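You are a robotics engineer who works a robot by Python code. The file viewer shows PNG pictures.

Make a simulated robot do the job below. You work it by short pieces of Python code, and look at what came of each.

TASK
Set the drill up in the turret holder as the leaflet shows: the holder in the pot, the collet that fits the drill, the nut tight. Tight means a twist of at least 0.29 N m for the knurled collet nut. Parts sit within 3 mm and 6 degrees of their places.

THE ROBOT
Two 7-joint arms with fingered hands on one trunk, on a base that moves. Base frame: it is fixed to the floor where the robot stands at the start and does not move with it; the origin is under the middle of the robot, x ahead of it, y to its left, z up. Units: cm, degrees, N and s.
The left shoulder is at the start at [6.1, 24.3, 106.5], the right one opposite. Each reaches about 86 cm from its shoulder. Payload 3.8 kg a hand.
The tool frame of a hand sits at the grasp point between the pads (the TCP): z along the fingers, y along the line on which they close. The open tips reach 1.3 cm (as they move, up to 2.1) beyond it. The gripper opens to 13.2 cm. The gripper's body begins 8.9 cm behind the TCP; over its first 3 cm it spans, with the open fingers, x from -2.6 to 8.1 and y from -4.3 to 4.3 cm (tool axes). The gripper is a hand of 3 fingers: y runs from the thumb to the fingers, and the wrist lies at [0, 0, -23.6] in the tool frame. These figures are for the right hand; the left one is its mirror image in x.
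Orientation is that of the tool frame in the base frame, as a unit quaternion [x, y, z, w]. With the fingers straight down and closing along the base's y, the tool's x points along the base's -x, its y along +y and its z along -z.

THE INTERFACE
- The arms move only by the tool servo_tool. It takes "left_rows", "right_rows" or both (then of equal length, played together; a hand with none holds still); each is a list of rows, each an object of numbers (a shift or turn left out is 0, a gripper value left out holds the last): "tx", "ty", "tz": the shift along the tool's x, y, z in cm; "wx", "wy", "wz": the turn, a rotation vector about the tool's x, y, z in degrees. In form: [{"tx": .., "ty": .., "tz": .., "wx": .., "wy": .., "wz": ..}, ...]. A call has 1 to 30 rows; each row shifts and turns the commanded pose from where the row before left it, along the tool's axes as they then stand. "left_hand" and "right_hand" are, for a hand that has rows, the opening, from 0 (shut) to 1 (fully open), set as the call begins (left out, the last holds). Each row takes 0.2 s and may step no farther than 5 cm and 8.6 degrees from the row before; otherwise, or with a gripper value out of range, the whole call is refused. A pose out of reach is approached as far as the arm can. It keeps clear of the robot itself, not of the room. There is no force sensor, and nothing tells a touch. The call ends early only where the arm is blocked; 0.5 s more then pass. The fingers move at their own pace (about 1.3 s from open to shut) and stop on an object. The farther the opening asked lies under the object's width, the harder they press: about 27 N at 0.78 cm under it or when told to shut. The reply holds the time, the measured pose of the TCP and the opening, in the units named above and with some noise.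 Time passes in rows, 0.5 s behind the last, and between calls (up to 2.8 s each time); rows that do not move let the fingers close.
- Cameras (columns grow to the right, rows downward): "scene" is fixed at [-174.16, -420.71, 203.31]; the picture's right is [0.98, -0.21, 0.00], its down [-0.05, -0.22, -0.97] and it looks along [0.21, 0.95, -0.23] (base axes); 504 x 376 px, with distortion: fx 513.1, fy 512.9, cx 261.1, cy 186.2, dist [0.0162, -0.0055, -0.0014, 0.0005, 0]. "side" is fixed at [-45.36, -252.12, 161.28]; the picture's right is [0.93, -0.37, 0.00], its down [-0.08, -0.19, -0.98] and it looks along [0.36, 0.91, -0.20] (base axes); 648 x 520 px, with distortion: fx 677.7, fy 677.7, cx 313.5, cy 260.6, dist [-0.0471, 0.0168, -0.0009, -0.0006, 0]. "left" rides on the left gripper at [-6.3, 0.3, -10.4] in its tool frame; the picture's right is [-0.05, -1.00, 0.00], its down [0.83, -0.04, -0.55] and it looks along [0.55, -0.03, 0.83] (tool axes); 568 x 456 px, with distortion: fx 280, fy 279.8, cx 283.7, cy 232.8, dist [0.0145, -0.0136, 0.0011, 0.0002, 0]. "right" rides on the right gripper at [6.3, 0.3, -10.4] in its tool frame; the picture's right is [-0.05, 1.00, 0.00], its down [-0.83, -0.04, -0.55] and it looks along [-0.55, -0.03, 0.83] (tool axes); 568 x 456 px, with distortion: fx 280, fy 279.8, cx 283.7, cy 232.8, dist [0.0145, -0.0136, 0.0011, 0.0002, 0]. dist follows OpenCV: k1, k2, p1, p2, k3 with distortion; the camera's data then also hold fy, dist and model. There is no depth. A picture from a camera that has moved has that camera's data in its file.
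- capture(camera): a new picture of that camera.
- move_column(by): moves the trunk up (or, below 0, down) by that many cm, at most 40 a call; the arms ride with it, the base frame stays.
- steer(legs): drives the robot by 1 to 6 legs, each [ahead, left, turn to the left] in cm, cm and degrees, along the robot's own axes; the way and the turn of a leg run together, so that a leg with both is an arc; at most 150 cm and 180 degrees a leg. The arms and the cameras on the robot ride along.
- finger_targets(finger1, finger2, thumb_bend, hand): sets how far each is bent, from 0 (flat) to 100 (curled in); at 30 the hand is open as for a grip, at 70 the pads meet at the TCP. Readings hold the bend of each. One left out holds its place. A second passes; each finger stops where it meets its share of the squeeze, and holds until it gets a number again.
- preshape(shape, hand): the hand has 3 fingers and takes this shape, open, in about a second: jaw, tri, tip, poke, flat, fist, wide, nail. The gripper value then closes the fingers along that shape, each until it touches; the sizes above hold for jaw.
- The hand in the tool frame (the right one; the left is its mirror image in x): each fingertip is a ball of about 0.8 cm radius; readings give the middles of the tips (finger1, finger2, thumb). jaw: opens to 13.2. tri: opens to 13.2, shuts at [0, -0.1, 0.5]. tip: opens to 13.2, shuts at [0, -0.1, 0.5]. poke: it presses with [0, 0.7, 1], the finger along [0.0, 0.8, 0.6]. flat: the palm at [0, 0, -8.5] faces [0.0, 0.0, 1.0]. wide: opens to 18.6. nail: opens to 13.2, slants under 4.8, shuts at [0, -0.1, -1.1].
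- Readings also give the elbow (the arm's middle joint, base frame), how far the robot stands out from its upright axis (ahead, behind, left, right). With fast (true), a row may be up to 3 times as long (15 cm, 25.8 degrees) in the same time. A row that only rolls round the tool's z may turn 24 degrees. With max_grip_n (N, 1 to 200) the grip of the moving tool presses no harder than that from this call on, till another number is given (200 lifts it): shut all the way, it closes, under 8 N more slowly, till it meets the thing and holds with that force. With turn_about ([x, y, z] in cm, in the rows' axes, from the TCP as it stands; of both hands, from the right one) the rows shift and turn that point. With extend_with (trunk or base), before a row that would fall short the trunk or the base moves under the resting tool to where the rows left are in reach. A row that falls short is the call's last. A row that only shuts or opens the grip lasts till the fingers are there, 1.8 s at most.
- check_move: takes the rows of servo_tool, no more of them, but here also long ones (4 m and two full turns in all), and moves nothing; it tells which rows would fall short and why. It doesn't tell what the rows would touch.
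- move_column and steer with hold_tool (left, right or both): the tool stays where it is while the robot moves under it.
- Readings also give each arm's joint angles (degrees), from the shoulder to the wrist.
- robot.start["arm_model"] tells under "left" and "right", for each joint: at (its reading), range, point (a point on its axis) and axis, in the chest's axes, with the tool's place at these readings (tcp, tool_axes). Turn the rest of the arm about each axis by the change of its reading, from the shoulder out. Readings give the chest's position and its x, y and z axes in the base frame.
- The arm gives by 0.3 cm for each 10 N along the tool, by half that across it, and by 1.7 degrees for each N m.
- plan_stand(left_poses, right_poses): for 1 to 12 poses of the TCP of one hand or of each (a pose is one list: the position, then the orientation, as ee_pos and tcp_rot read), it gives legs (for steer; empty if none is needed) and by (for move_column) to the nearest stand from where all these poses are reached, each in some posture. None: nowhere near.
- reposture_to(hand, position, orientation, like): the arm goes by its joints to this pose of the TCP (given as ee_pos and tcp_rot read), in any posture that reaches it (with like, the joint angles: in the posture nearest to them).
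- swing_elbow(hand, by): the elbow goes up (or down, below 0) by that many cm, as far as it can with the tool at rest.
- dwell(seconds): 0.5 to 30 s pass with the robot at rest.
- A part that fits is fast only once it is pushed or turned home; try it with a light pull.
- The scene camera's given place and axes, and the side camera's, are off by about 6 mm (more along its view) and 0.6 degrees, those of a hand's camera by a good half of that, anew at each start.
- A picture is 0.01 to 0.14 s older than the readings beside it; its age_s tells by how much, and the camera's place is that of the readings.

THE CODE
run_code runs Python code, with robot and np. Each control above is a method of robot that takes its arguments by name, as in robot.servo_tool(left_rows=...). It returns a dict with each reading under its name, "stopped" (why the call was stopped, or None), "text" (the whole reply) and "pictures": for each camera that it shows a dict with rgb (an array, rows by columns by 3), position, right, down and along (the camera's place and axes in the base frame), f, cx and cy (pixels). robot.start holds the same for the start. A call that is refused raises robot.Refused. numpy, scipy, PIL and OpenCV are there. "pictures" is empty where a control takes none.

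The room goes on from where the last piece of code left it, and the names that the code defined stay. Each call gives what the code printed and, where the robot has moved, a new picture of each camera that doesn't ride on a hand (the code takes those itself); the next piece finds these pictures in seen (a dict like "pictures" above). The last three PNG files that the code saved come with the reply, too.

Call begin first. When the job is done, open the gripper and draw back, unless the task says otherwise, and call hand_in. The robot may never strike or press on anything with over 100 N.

Request:
begin()

```text
The code runs in /workdir/runs/start0.
time_s: 0.0
left_ee_pos: [46.51, 35.98, 108.84]
left_tcp_rot: [0.0, 1.0, 0.001, 0.0]
left_finger_gap: 13.18
left_shape: jaw
left_bend: [30.0, 30.0, 30.0]
left_fingertips: [[-1.19, 7.46, 0.46], [1.28, 7.46, 0.55], [0.02, -7.47, 0.32]]
left_joint angles: [5.3, 138.0, 31.3, 85.8, -47.1, 93.5, -68.9]
left_elbow: [18.24, 44.82, 128.5]
right_ee_pos: [29.96, -5.55, 111.39]
right_tcp_rot: [0.001, 1.0, 0.0, 0.001]
right_finger_gap: 13.18
right_shape: jaw
right_bend: [30.0, 30.0, 30.0]
right_fingertips: [[1.23, 7.41, 0.39], [-1.27, 7.39, 0.47], [0.02, -7.46, 0.39]]
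right_joint angles: [130.7, 46.0, -41.5, 115.2, -52.6, 115.2, -157.1]
right_elbow: [38.2, -30.75, 120.77]
trunk travel left (down, up): [-37.5, 10.7]
robot x, y, heading: [-0.1, -0.01, 0.1]
stands out: [55.3, 28.0, 52.4, 37.3]
chest position: [4.14, 0.11, 107.48]
chest axes: [[0.8929, 0.0, -0.4503], [0.0, 1.0, 0.0], [0.4503, 0.0, 0.8929]]
at 0 s; pictures: scene, side
```

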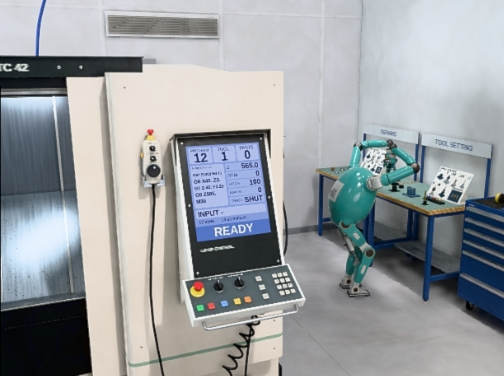

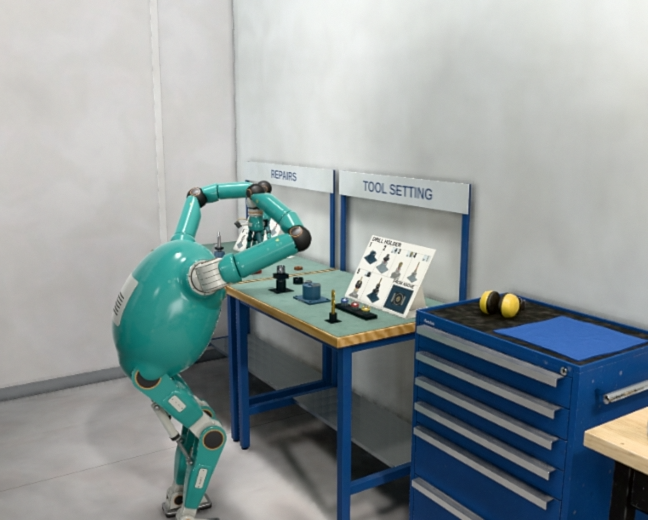

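```python
from PIL import Image
import json
def save(rgb,name,scale=1):
    im=Image.fromarray(rgb)
    if scale!=1: im=im.resize((int(im.width*scale),int(im.height*scale)),Image.LANCZOS)
    im.save(name)
print(robot.start.keys())
print(robot.start['arm_model'])
for c in ['left','right']:
    r=robot.capture(camera=c)
    p=r['pictures'][c]
    print({k:v for k,v in p.items() if k!='rgb'})
    save(p['rgb'],c+'.png',2)
print(r['text'])
p=robot.start['pictures']['side']
save(p['rgb'][200:380,220:460],'side.png',5)
```

```text
dict_keys(['stopped', 'text', 'time_s', 'left_ee_pos', 'left_tcp_rot', 'left_finger_gap', 'left_shape', 'left_bend', 'left_fingertips', 'left_joint angles', 'left_elbow', 'right_ee_pos', 'right_tcp_rot', 'right_finger_gap', 'right_shape', 'right_bend', 'right_fingertips', 'right_joint angles', 'right_elbow', 'trunk travel left (down, up)', 'robot x, y, heading', 'stands out', 'chest position', 'chest axes', 'pictures', 'arm_model'])
{'left': {'at': [5.32, 137.96, 31.33, 85.83, -47.07, 93.54, -68.88], 'range': [[-66.0, 170.0], [-23.0, 147.0], [-147.0, 147.0], [2.0, 144.0], [-164.0, 164.0], [-115.0, 115.0], [-172.0, 172.0]], 'point': [[2.0, 17.39, 0.0], [2.19, 24.29, 0.01], [1.73, 30.77, 7.17], [3.05, 44.69, 25.13], [10.39, 43.33, 31.75], [26.65, 36.07, 41.36], [29.13, 36.07, 36.45]], 'axis': [[0.0, -0.9553, -0.2955], [0.9957, -0.0274, 0.0886], [0.0475, -0.6703, -0.7406], [0.5858, 0.6192, -0.5229], [-0.8035, 0.3591, -0.4748], [0.3212, 0.933, 0.1622], [-0.4506, -0.0001, 0.8927]], 'slides': [False, False, False, False, False, False, False], 'tcp': [37.3, 36.07, 20.26], 'tool_axes': [[-0.8927, -0.0005, -0.4506], [-0.0005, 1.0, -0.0002], [0.4506, 0.0001, -0.8927]]}, 'right': {'at': [130.7, 46.04, -41.54, 115.21, -52.61, 115.16, -157.12], 'range': [[-66.0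, 170.0], [-23.0, 147.0], [-147.0, 147.0], [2.0, 144.0], [-164.0, 164.0], [-115.0, 115.0], [-172.0, 172.0]], 'point': [[2.0, -17.39, 0.0], [3.55, -23.3, 3.22], [9.97, -26.12, 9.88], [24.23, -30.4, 27.09], [20.89, -22.25, 31.77], [10.67, -5.37, 36.27], [13.14, -5.37, 31.36]], 'axis': [[0.0, -0.9553, 0.2955], [0.6521, -0.224, -0.7243], [0.664, -0.2922, 0.6883], [-0.7063, -0.5474, 0.449], [-0.505, 0.834, 0.2225], [-0.8231, -0.3877, -0.415], [0.4499, 0.0008, -0.8931]], 'slides': [False, False, False, False, False, False, False], 'tcp': [21.3, -5.35, 15.17], 'tool_axes': [[-0.8931, 0.0012, -0.4499], [0.0007, 1.0, 0.0013], [0.4499, 0.0008, -0.8931]]}}
{'position': array([ 52.89,  36.44, 118.96]), 'right': array([ 5.220e-02, -9.986e-01, -5.000e-04]), 'down': array([-0.8316, -0.0437,  0.5537]), 'along': array([-0.5529, -0.0285, -0.8327]), 'f': 280.0, 'cx': 283.7, 'cy': 232.8, 'fy': 279.8, 'dist': array([ 0.0145, -0.0136,  0.0011,  0.0002,  0.    ]), 'model': 'radial', 'age_s': 0.025}
{'position': array([ 23.63,  -4.97, 121.86]), 'right': array([5.360e-02, 9.986e-01, 9.000e-04]), 'down': array([ 0.8306, -0.0451,  0.5551]), 'along': array([ 0.5543, -0.029 , -0.8318]), 'f': 280.0, 'cx': 283.7, 'cy': 232.8, 'fy': 279.8, 'dist': array([ 0.0145, -0.0136,  0.0011,  0.0002,  0.    ]), 'model': 'radial', 'age_s': 0.02}
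taken
at 0 s; pictures: left.png, right.png, side.png
```

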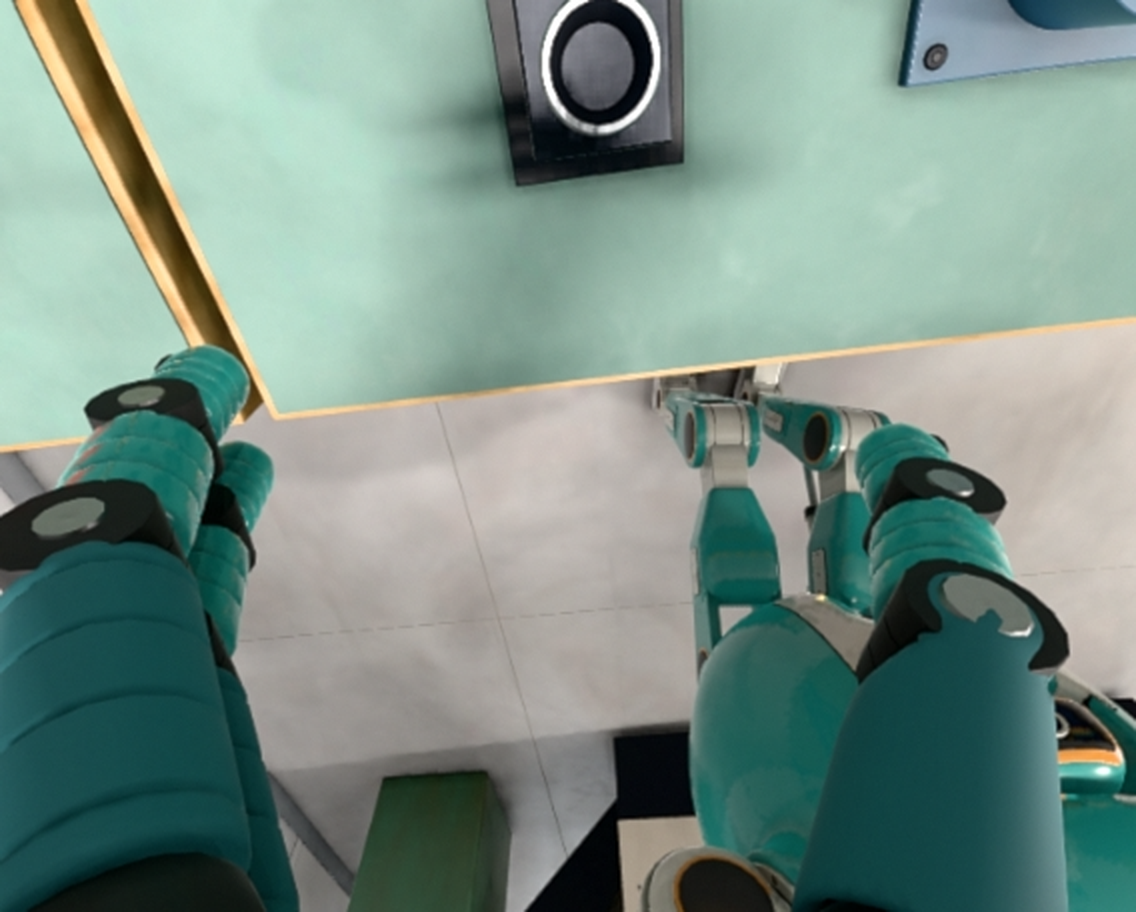

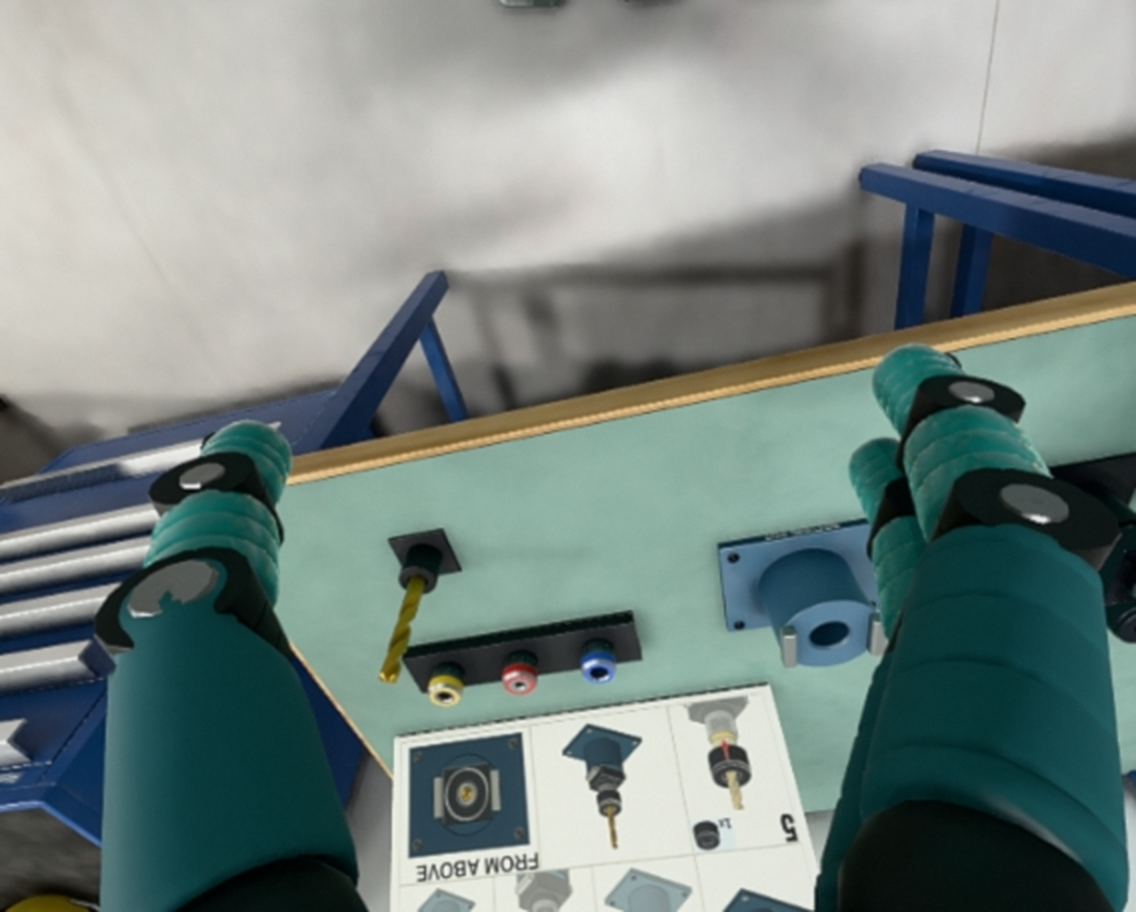

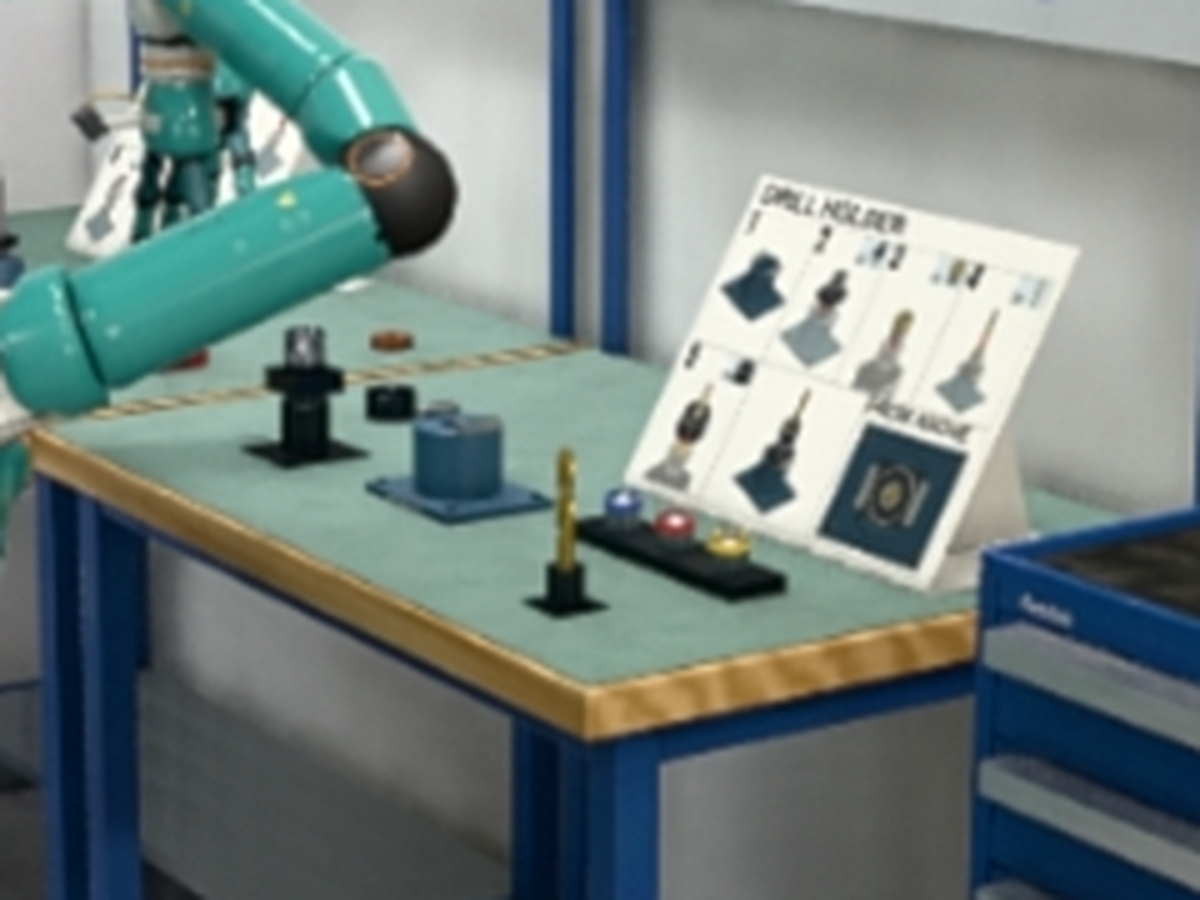

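```python
import cv2
from scipy.spatial.transform import Rotation as Rot
np.set_printoptions(precision=2,suppress=True,linewidth=150)
S={'r':robot.start}
PICS={}
def upd(r):
    if 'right_ee_pos' in r: S['r']=r
    return r
def pose(h):
    r=S['r']; return np.array(r[h+'_ee_pos'],float), Rot.from_quat(r[h+'_tcp_rot'])
def cap(c,name=None,scale=2,show=True):
    p=robot.capture(camera=c)['pictures'][c]
    if name: PICS[name]=p
    if show: save(p['rgb'],(name or c)+'.png',scale)
    return p
def Kd(p):
    K=np.array([[p['f'],0,p['cx']],[0,p.get('fy',p['f']),p['cy']],[0,0,1.]])
    return K,np.array(p.get('dist',np.zeros(5)),float)
def Rc(p): return np.array([p['right'],p['down'],p['along']],float).T
def ray(p,u,v):
    K,d=Kd(p)
    x=cv2.undistortPoints(np.array([[[u,v]]],float),K,d)[0,0]
    w=Rc(p)@np.array([x[0],x[1],1]); return np.array(p['position'],float),w/np.linalg.norm(w)
def proj(p,X):
    X=np.atleast_2d(np.array(X,float))
    K,d=Kd(p); Xc=(X-np.array(p['position']))@Rc(p)
    return cv2.projectPoints(Xc,np.zeros(3),np.zeros(3),K,d)[0][:,0,:]
def onz(p,u,v,z):
    o,w=ray(p,u,v); return o+w*(z-o[2])/w[2]
def tri(obs):
    A=np.zeros((3,3));b=np.zeros(3)
    rs=[ray(p,u,v) for p,u,v in obs]
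    for o,w in rs:
        M=np.eye(3)-np.outer(w,w);A+=M;b+=M@o
    X=np.linalg.solve(A,b)
    return X,[round(float(np.linalg.norm(np.cross(X-o,w))),2) for o,w in rs]
def crop(p,u0,v0,u1,v1,scale,name,gamma=1.0):
    a=p['rgb'][max(0,int(v0)):int(v1),max(0,int(u0)):int(u1)]
    if gamma!=1: a=(255*(a/255.)**gamma).astype(np.uint8)
    save(a,name,scale)
pl=cap('left','l0',show=False);pr=cap('right','r0',show=False);ps=robot.start['pictures']['side']
def sd(u,v): return (ps,220+u/5,200+v/5)
print('pot hole',tri([(pr,829/2,633/2),sd(458,418)]))
print('drill tip',tri([(pr,389/2,679/2),sd(566,450)]))
print('drill base',tri([(pr,424/2,552/2),sd(566,603)]))
print('blue',tri([(pr,598/2,668/2),sd(622,495)]))
print('red',tri([(pr,520/2,684/2),sd(675,516)]))
print('yellow',tri([(pr,446/2,695/2),sd(729,538)]))
print('holder top',tri([(pl,600/2,65/2),sd(305,330)]))
print('leaf bl',tri([(pr,769/2,686/2),sd(622,478)]))
print('leaf br',tri([(pr,394/2,738/2),sd(925,590)]))
print('bench corner',tri([(pl,274/2,416/2),sd(30,430)]))
```

```text
pot hole (array([60.28, 13.83, 92.04]), [0.21, 0.21])
drill tip (array([ 56.36, -19.01,  97.46]), [0.45, 0.45])
drill base (array([ 56.27, -19.25,  85.03]), [0.26, 0.26])
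blue (array([67.68, -4.49, 89.02]), [0.3, 0.3])
red (array([ 69.19, -11.83,  89.1 ]), [0.5, 0.5])
yellow (array([ 70.53, -19.05,  89.02]), [0.53, 0.53])
holder top (array([53.67, 35.42, 95.91]), [0.06, 0.06])
leaf bl (array([75.86, 13.23, 85.57]), [0.52, 0.52])
leaf br (array([ 83.32, -27.83,  85.62]), [0.41, 0.41])
bench corner (array([32.74, 56.27, 83.67]), [0.11, 0.11])
at 0 s; pictures: none, as the robot has not moved
```

```python
def Rz(a): return Rot.from_euler('z',a,degrees=True)
def Ry(a): return Rot.from_euler('y',a,degrees=True)
def Rx(a): return Rot.from_euler('x',a,degrees=True)
DOWN=Rot.from_quat([0,1,0,0])
def mkrows(p0,R0,p1,R1,step=3.0,ang=6.0,nmin=1):
    p0=np.array(p0,float);p1=np.array(p1,float)
    rv=(R0.inv()*R1).as_rotvec()
    n=int(max(nmin,np.ceil(np.linalg.norm(p1-p0)/step),np.ceil(np.degrees(np.linalg.norm(rv))/ang)))
    rows=[]
    for i in range(n):
        Ri=R0*Rot.from_rotvec(rv*i/n)
        d=Ri.inv().apply((p1-p0)/n); w=np.degrees(rv/n)
        rows.append(dict(tx=float(d[0]),ty=float(d[1]),tz=float(d[2]),wx=float(w[0]),wy=float(w[1]),wz=float(w[2])))
    return rows
def st(h):
    r=S['r'];p,R=pose(h)
    e=(R*DOWN.inv()).as_euler('ZYX',degrees=True)
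    print(h,'pos',p,'ypr',e,'gap',r[h+'_finger_gap'],'q',np.array(r[h+'_joint angles']),'t',r['time_s'],'stopped',r.get('stopped'))
def servo(h,rows,grip=None,**kw):
    r=None
    for i in range(0,len(rows),30):
        a={h+'_rows':rows[i:i+30]}
        if grip is not None and i==0: a[h+'_hand']=float(grip)
        r=upd(robot.servo_tool(**a,**kw))
        if r['stopped']:
            print('STOPPED',r['stopped']);break
    return r
def move(h,p1=None,R1=None,step=3.0,ang=6.0,grip=None,nmin=1,quiet=False,**kw):
    p0,R0=pose(h)
    if p1 is None:p1=p0
    if R1 is None:R1=R0
    r=servo(h,mkrows(p0,R0,p1,R1,step,ang,nmin),grip,**kw)
    if not quiet: st(h)
    return r
def chk(h,p1,R1):
    p0,R0=pose(h)
    rows=mkrows(p0,R0,p1,R1,30,30)
    r=robot.check_move(**{h+'_rows':rows}); print(r['text']); return r
Rl=Rz(10)*Ry(-27)*DOWN
print(Rl.apply([0,0,1]), Rl.apply([-0.55,-0.03,0.83]))
camoff={'right':np.array([6.3,0.3,-10.4]),'left':np.array([-6.3,0.3,-10.4])}
pt=np.array([54,-12,116])-Rl.apply(camoff['right']);print(pt)
chk('right',pt,Rl)
```

```text
[ 0.45  0.08 -0.89] [ 0.86  0.12 -0.49]
[ 64.23 -10.5  109.59]
right hand would fall short: row 1, 2 (row 1: joint 6, 7 at its end (1 is at the shoulder); short by 10.7 cm and 9.0 degrees; another posture of the arm reaches the last pose; with extend_with the robot looks for a place from which the rows are in reach)
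right fingertips at the last pose, as now bent (base frame): [[62.1, -3.1, 108.5], [64.2, -2.8, 109.6], [65.7, -17.6, 109.1]]
at 0 s; pictures: scene, side
```

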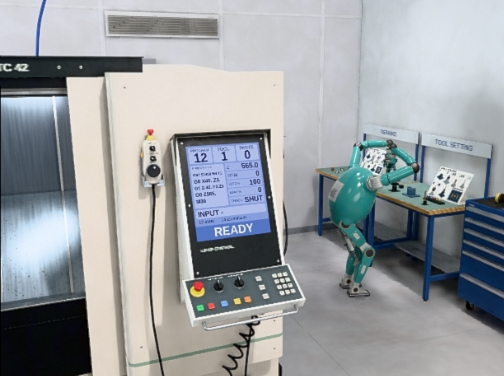

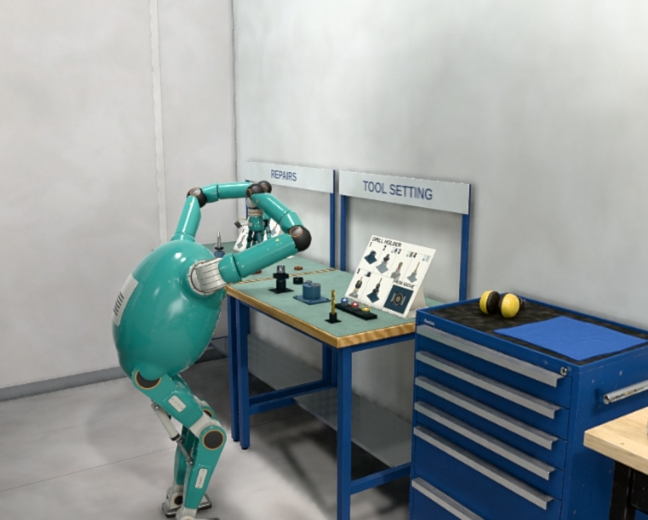

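```python
from scipy.optimize import least_squares
AM=robot.start['arm_model']
def chest(r=None):
    r=r or S['r']; return np.array(r['chest position'],float), np.array(r['chest axes'],float).T
def fk(h,q,ch=None,full=False):
    m=AM[h]; Rm=np.eye(3); t=np.zeros(3); pts=[]
    for i in range(7):
        a=np.array(m['axis'][i]);a=a/np.linalg.norm(a);p=np.array(m['point'][i])
        pts.append(Rm@p+t)
        Ri=cv2.Rodrigues(a*np.radians(q[i]-m['at'][i]))[0]
        t=Rm@(p-Ri@p)+t; Rm=Rm@Ri
    c,C=ch or chest()
    P=c+C@(Rm@np.array(m['tcp'])+t); Rt=C@Rm@np.array(m['tool_axes']).T
    if full: return P,Rt,[c+C@x for x in pts]
    return P,Rt
for h in ['left','right']:
    P,Rt,pts=fk(h,S['r'][h+'_joint angles'],full=True);print(P,Rot.from_matrix(Rt).as_quat(),np.array(pts))
def ik(h,p,R,q0,ch=None,wq=0.002,qref=None):
    rg=np.array(AM[h]['range']);Rm=R.as_matrix()
    qref=np.array(q0 if qref is None else qref,float)
    def f(q):
        P,Rt=fk(h,q,ch)
        return np.r_[P-p,30*cv2.Rodrigues(Rm.T@Rt)[0].ravel(),wq*(q-qref)]
    s=least_squares(f,np.clip(q0,rg[:,0]+.1,rg[:,1]-.1),bounds=(rg[:,0],rg[:,1]),max_nfev=60)
    return s.x,np.linalg.norm(s.fun[:6])
def iks(h,p,R,n=12,ch=None):
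    rg=np.array(AM[h]['range']);out=[];mid=rg.mean(1)
    rng=np.random.default_rng(0)
    for i in range(n):
        q,e=ik(h,p,R,rg[:,0]+(rg[:,1]-rg[:,0])*rng.uniform(.1,.9,7),ch,qref=mid)
        if e<0.2 and not any(np.abs(q-o).max()<8 for o in out): out.append(q)
    return out
for q in iks('right',pt,Rl): print(q,fk('right',q,full=True)[2][3])
for yaw in [0,45,90,135,180,-135,-90,-45]:
    print('yaw',yaw)
    for q in iks('right',np.array([60,-5,100]),Rz(yaw)*DOWN,8): print('  ',q,fk('right',q,full=True)[2][3])
```

```text
[ 46.6   36.2  108.77] [-0.  1.  0.  0.] [[  5.93  17.5  106.58]
 [  6.1   24.4  106.5 ]
 [  8.92  30.87 113.11]
 [ 18.19  44.78 128.55]
 [ 27.73  43.43 131.16]
 [ 46.58  36.18 132.4 ]
 [ 46.58  36.18 126.9 ]]
[ 29.98  -5.24 111.45] [ 0.  1.  0. -0.] [[  5.93 -17.28 106.58]
 [  8.76 -23.19 108.76]
 [ 17.49 -26.   111.81]
 [ 37.98 -30.27 120.76]
 [ 37.1  -22.12 126.44]
 [ 29.99  -5.25 135.07]
 [ 29.98  -5.25 129.58]]
[127.59  54.23 -63.31  80.57 -95.77  93.2  135.07] [ 37.32 -34.52 118.95]
[ 133.65  -18.71   73.96   80.72  -67.78 -106.74 -125.29] [ 32.46  -1.46 112.54]
[ 124.71  -15.09   58.03   80.46  -56.12 -115.   -120.51] [ 34.54  -3.62 109.37]
[ 111.7    39.92  -29.03   79.85   58.07 -114.1   -52.24] [ 40.43 -29.98 110.4 ]
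yaw 0
   [139.82  39.48 -98.94  61.3  -60.1   89.65 137.77] [ 38.09 -25.33 122.34]
   [ 145.2   -17.41  110.58   61.19  -97.2  -102.98 -103.46] [ 31.18  -1.12 116.57]
   [ 132.57  -18.79   83.7    61.31  -78.44 -115.   -102.97] [ 32.82  -1.71 111.58]
   [133.41  39.72 -85.45  61.32 -70.48  95.84 140.62] [ 39.12 -26.05 119.62]
yaw 45
   [131.56  39.51 -81.55  61.29 -73.45  97.72  96.23] [ 39.39 -26.14 118.79]
   [ 132.56  -18.78   83.69   61.29  -78.43 -115.   -147.96] [ 32.82  -1.72 111.58]
yaw 90
   [130.25  39.28 -78.77  61.26 -75.58  99.08  51.6 ] [ 39.58 -26.17 118.2 ]
yaw 135
   [132.56 -18.77  83.68  61.27 101.58 115.   -57.96] [ 32.83  -1.72 111.58]
   [129.26  39.05 -76.64  61.23 -77.21 100.14   6.86] [ 39.71 -26.17 117.74]
   [ 120.9    35.64  -57.89   61.29   87.86 -109.79 -172.  ] [ 40.69 -25.59 113.63]
yaw 180
   [ 117.16   32.63  -48.23   60.86   79.35 -115.    142.14] [ 41.01 -24.69 111.54]
   [128.47  38.85 -74.94  61.23 -78.52 100.98 -37.95] [ 39.82 -26.16 117.38]
   [ 132.56  -18.78   83.68   61.28  -78.42 -115.     77.05] [ 32.82  -1.72 111.58]
yaw -135
   [ 117.16   32.64  -48.23   60.88   79.36 -115.     97.15] [ 41.01 -24.69 111.54]
   [ 132.57  -18.79   83.69   61.29  -78.43 -115.     32.05] [ 32.82  -1.71 111.58]
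   [127.84  38.68 -73.57  61.23 -79.57 101.67 -82.8 ] [ 39.9  -26.16 117.08]
yaw -90
   [ 119.72   34.75  -54.9    61.02   85.3  -111.42   52.71] [ 40.8  -25.33 112.98]
   [ 132.57  -18.8    83.7    61.31  -78.44 -115.    -12.96] [ 32.81  -1.71 111.58]
   [ 127.32   38.53  -72.43   61.24  -80.45  102.25 -127.69] [ 39.97 -26.15 116.83]
yaw -45
   [ 153.04   33.47 -129.27   60.9   -34.09   78.12  172.  ] [ 35.34 -21.51 127.36]
   [ 132.57  -18.8    83.7    61.32  -78.45 -115.    -57.97] [ 32.81  -1.71 111.58]
   [ 122.72   36.7   -62.18   61.33  -88.58  107.51 -172.  ] [ 40.5  -25.85 114.58]
at 0 s; pictures: none, as the robot has not moved
```

```python
p1=np.array([50,-12,115.])
q,e=ik('right',p1,Rl,[127.59,54.23,-63.31,80.57,-95.77,93.2,135.07]);print(q,e)
r=upd(robot.reposture_to(hand='right',position=list(p1),orientation=list(Rl.as_quat()),like=[float(x) for x in q]))
print(r['text'])
p=cap('right','r1',show=False)
save(p['rgb'][::-1,::-1].copy(),'r1.png',2)
```

```text
[134.2   66.19 -57.32 106.08 -82.41 102.89 152.73] 0.00041108253445019266
time_s: 6.8
left_ee_pos: [46.51, 35.98, 108.84]
left_tcp_rot: [0.0, 1.0, 0.001, 0.0]
left_finger_gap: 13.18
left_shape: jaw
left_bend: [30.0, 30.0, 30.0]
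left_fingertips: [[-1.19, 7.46, 0.46], [1.28, 7.46, 0.55], [0.02, -7.47, 0.32]]
left_joint angles: [5.8, 138.0, 31.4, 85.6, -47.1, 94.0, -68.9]
left_elbow: [18.21, 44.79, 128.23]
right_ee_pos: [50.04, -12.01, 114.92]
right_tcp_rot: [-0.087, 0.968, 0.019, 0.234]
right_finger_gap: 13.18
right_shape: jaw
right_bend: [30.0, 30.0, 30.0]
right_fingertips: [[1.23, 7.41, 0.39], [-1.27, 7.39, 0.47], [0.02, -7.46, 0.39]]
right_joint angles: [134.4, 65.6, -56.7, 105.6, -82.8, 103.8, 152.6]
right_elbow: [33.09, -39.54, 122.62]
trunk travel left (down, up): [-37.5, 10.7]
robot x, y, heading: [-0.1, -0.01, 0.1]
stands out: [55.3, 28.0, 52.4, 46.6]
chest position: [4.18, -0.02, 107.14]
chest axes: [[0.8908, 0.0, -0.4543], [0.0, 1.0, 0.0], [0.4543, 0.0, 0.8908]]
at 7 s; pictures: scene, side, r1.png
```

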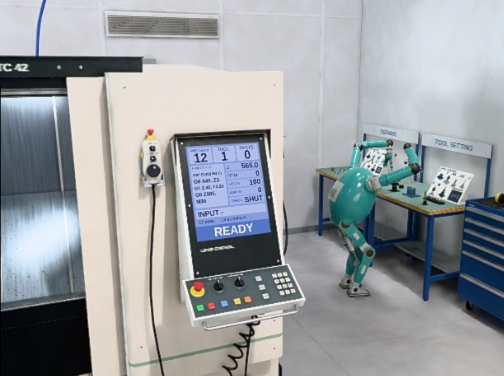

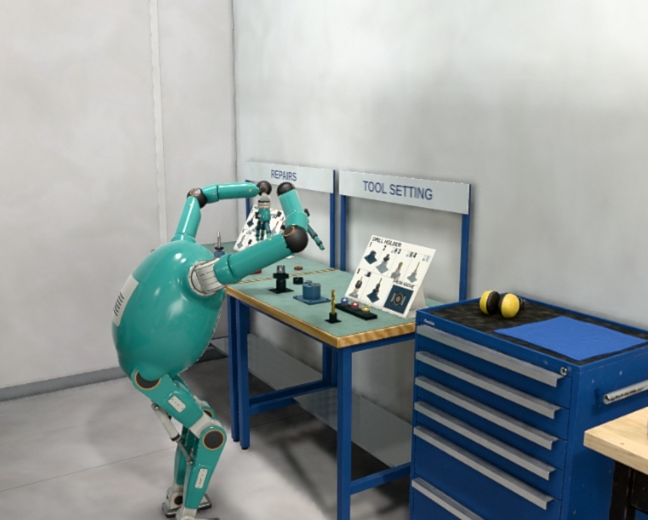

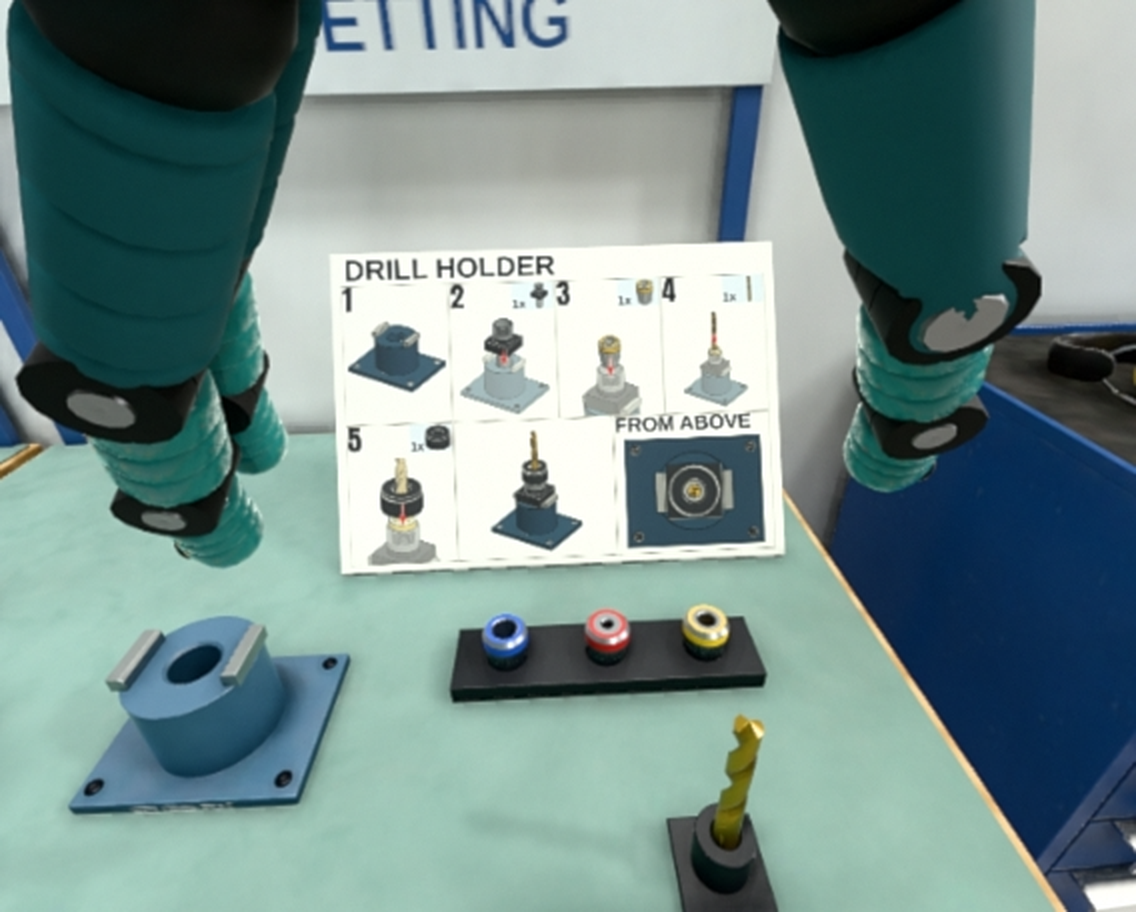

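```python
p1=np.array([72,-6,109.])
chk('right',p1,Rl)
move('right',p1,Rl)
p=cap('right','r2',show=False)
save(p['rgb'][::-1,::-1].copy(),'r2.png',2.5)
```

```text
every row is in reach
right fingertips at the last pose, as now bent (base frame): [[69.9, 1.1, 108.1], [72.0, 1.5, 109.2], [73.4, -13.4, 108.6]]
right pos [ 71.97  -6.03 108.99] ypr [  9.62 -26.69   0.19] gap 13.18 q [132.6  37.3 -69.   48.8 -97.   87.5 121.4] t 8.9 stopped None
at 9 s; pictures: scene, side, r2.png
```

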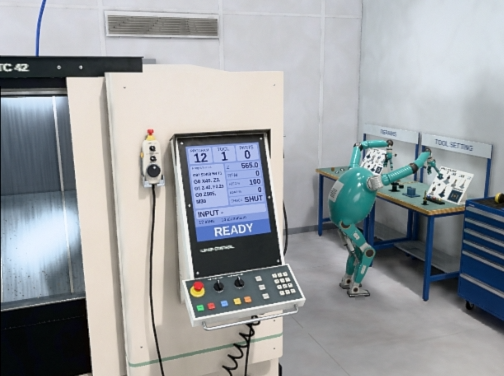

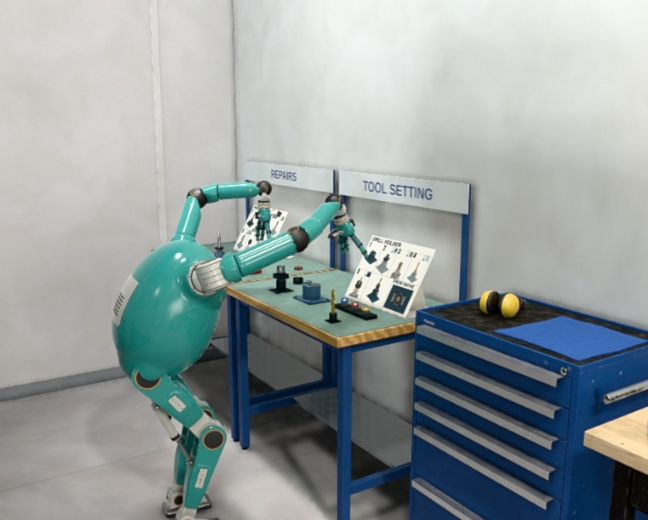

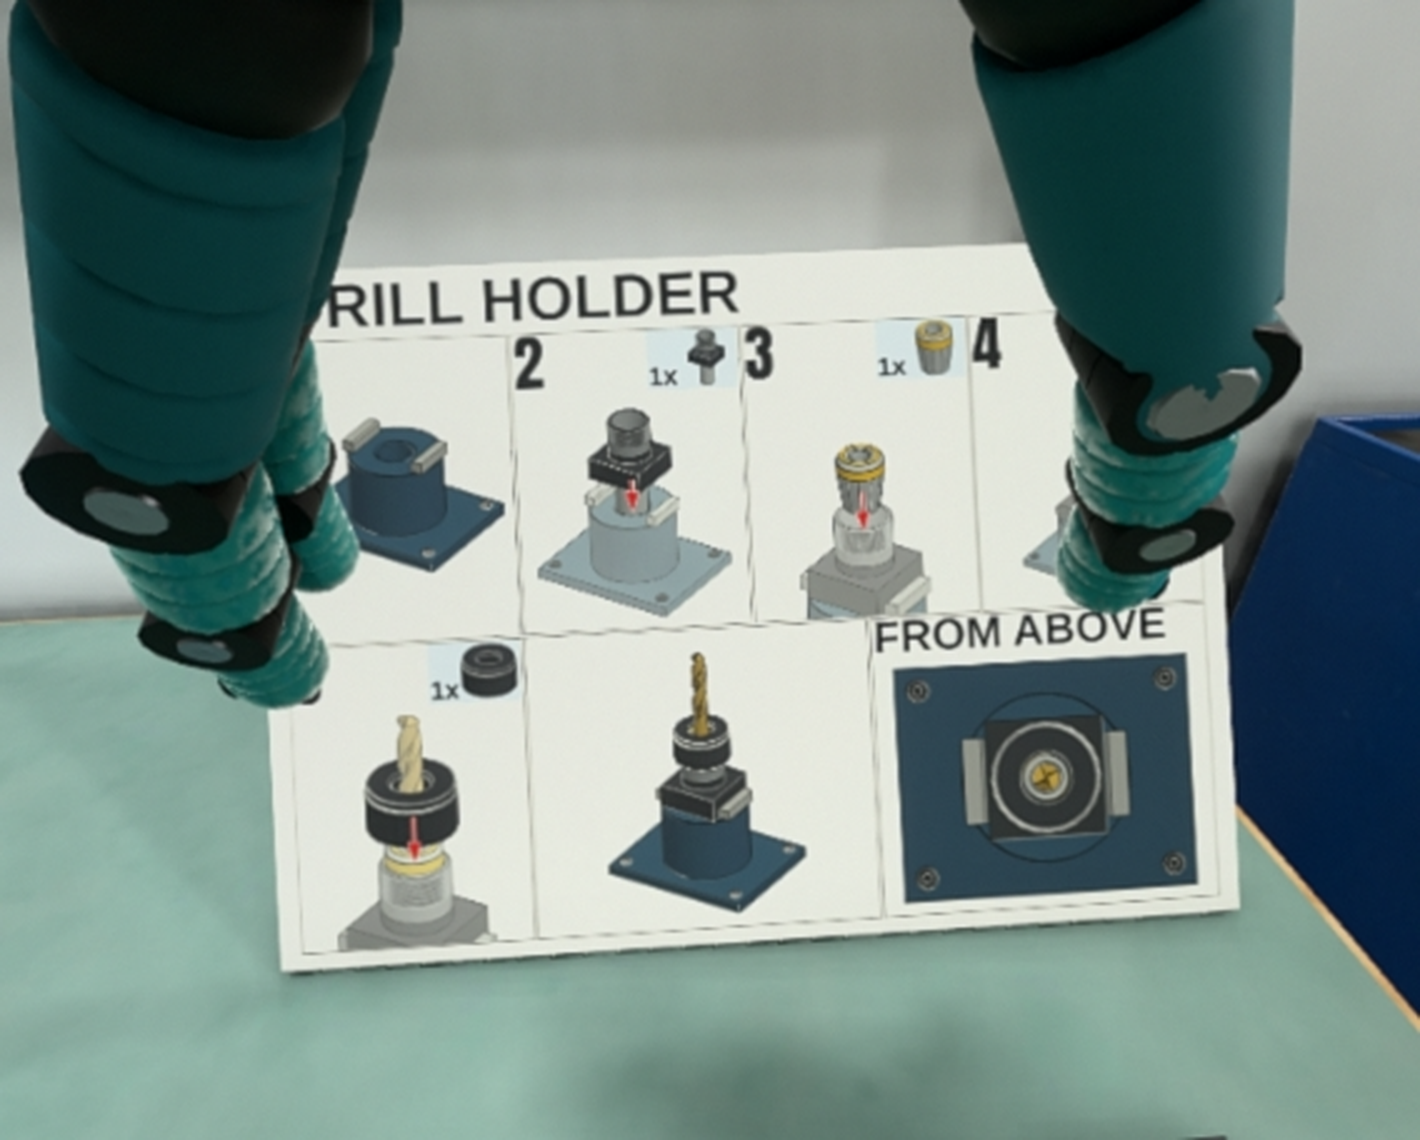

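```python
p1=np.array([78,-2,104.])
chk('right',p1,Rl)
move('right',p1,Rl)
p=cap('right','r3',show=False)
save(p['rgb'][::-1,::-1].copy(),'r3.png',2.5)
a=p['rgb'][::-1,::-1]
save(a[100:330,130:420].copy(),'r3c.png',5)
```

```text
right hand would fall short: row 1 (row 1: the arm is stretched; short by 2.7 cm and 0.0 degrees; no clear posture reaches the last pose from here; it does with the base 10.0 cm ahead and 0.0 to the left; it does with the tool turned by [22.0, -18.0, 10.0] degrees about the base axes; with extend_with the robot looks for a place from which the rows are in reach)
right fingertips at the last pose, as now bent (base frame): [[75.9, 5.1, 103.1], [78.0, 5.5, 104.2], [79.5, -9.4, 103.7]]
right pos [ 76.22  -3.2  105.46] ypr [  9.73 -27.17   0.24] gap 13.18 q [134.5  17.6 -71.1  11.2 -96.   80.2 103.7] t 10.2 stopped None
at 10 s; pictures: scene, side, r3.png, r3c.png
```

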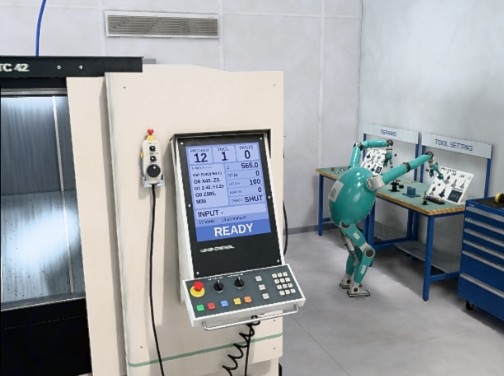

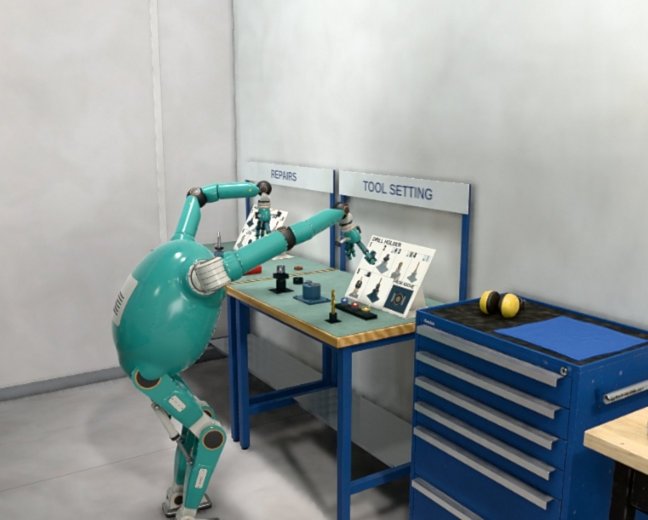

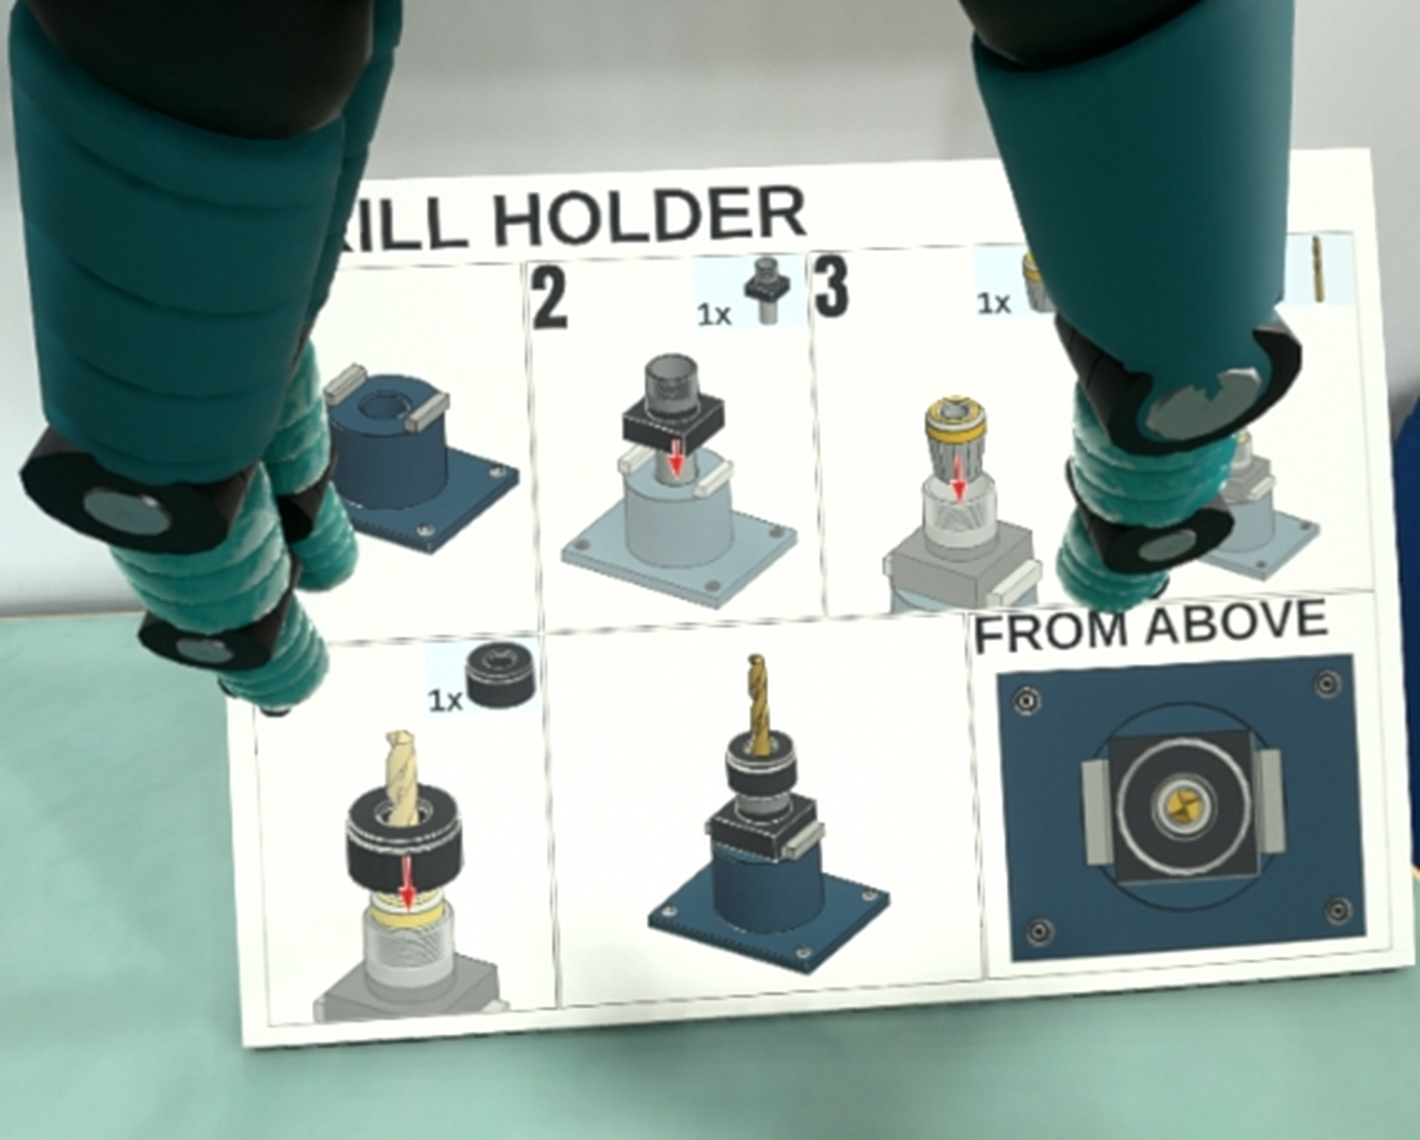

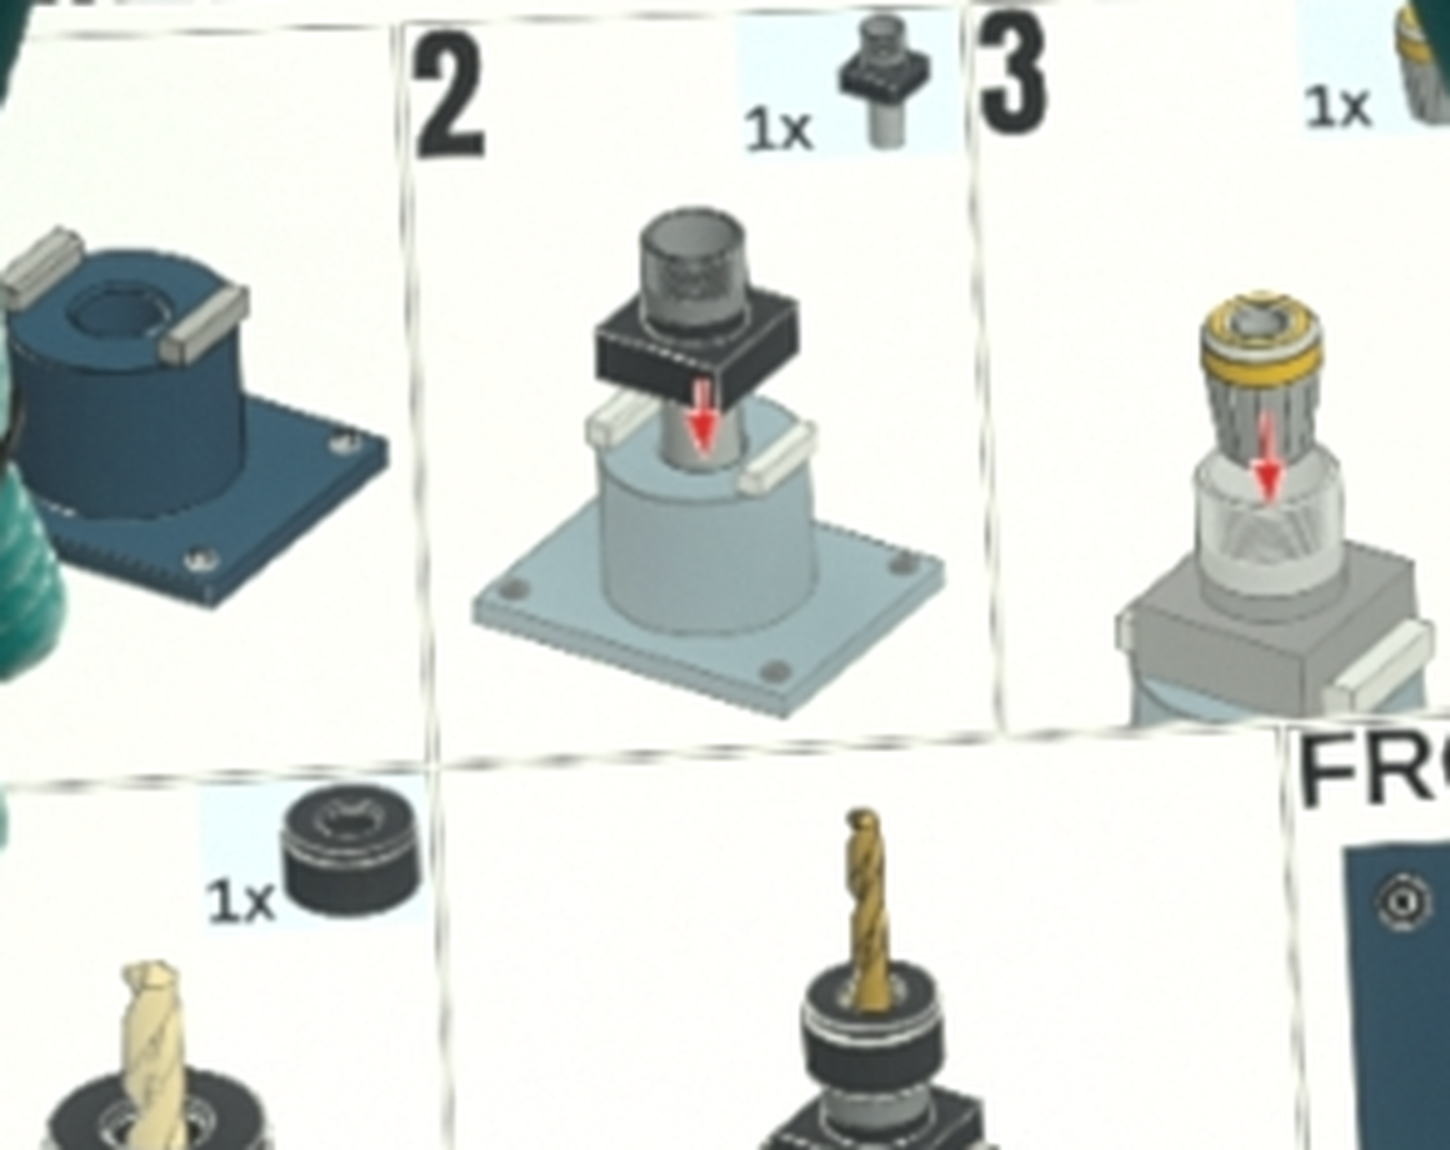

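```python
move('right',np.array([64,-10,108.]),Rz(10)*Ry(-5)*DOWN)
R1=Rz(10)*DOWN
p1=np.array([64,-12,103.])
chk('right',p1,R1)
move('right',p1,R1)
p=cap('right','r4',show=False)
save(p['rgb'][::-1,::-1].copy(),'r4.png',2.5)
```

```text
right pos [ 63.98 -10.11 107.95] ypr [10.   -5.05 -0.21] gap 13.18 q [133.7  39.1 -69.5  46.5 -85.4 107.5 118.9] t 11.9 stopped None
every row is in reach
right fingertips at the last pose, as now bent (base frame): [[61.5, -4.9, 102.6], [63.9, -4.5, 102.6], [65.3, -19.4, 102.7]]
right pos [ 64.04 -12.03 103.25] ypr [9.98 0.1  0.12] gap 13.18 q [128.8  39.6 -70.3  46.4 -84.6 107.4 116.9] t 12.7 stopped None
at 13 s; pictures: scene, side, r4.png
```

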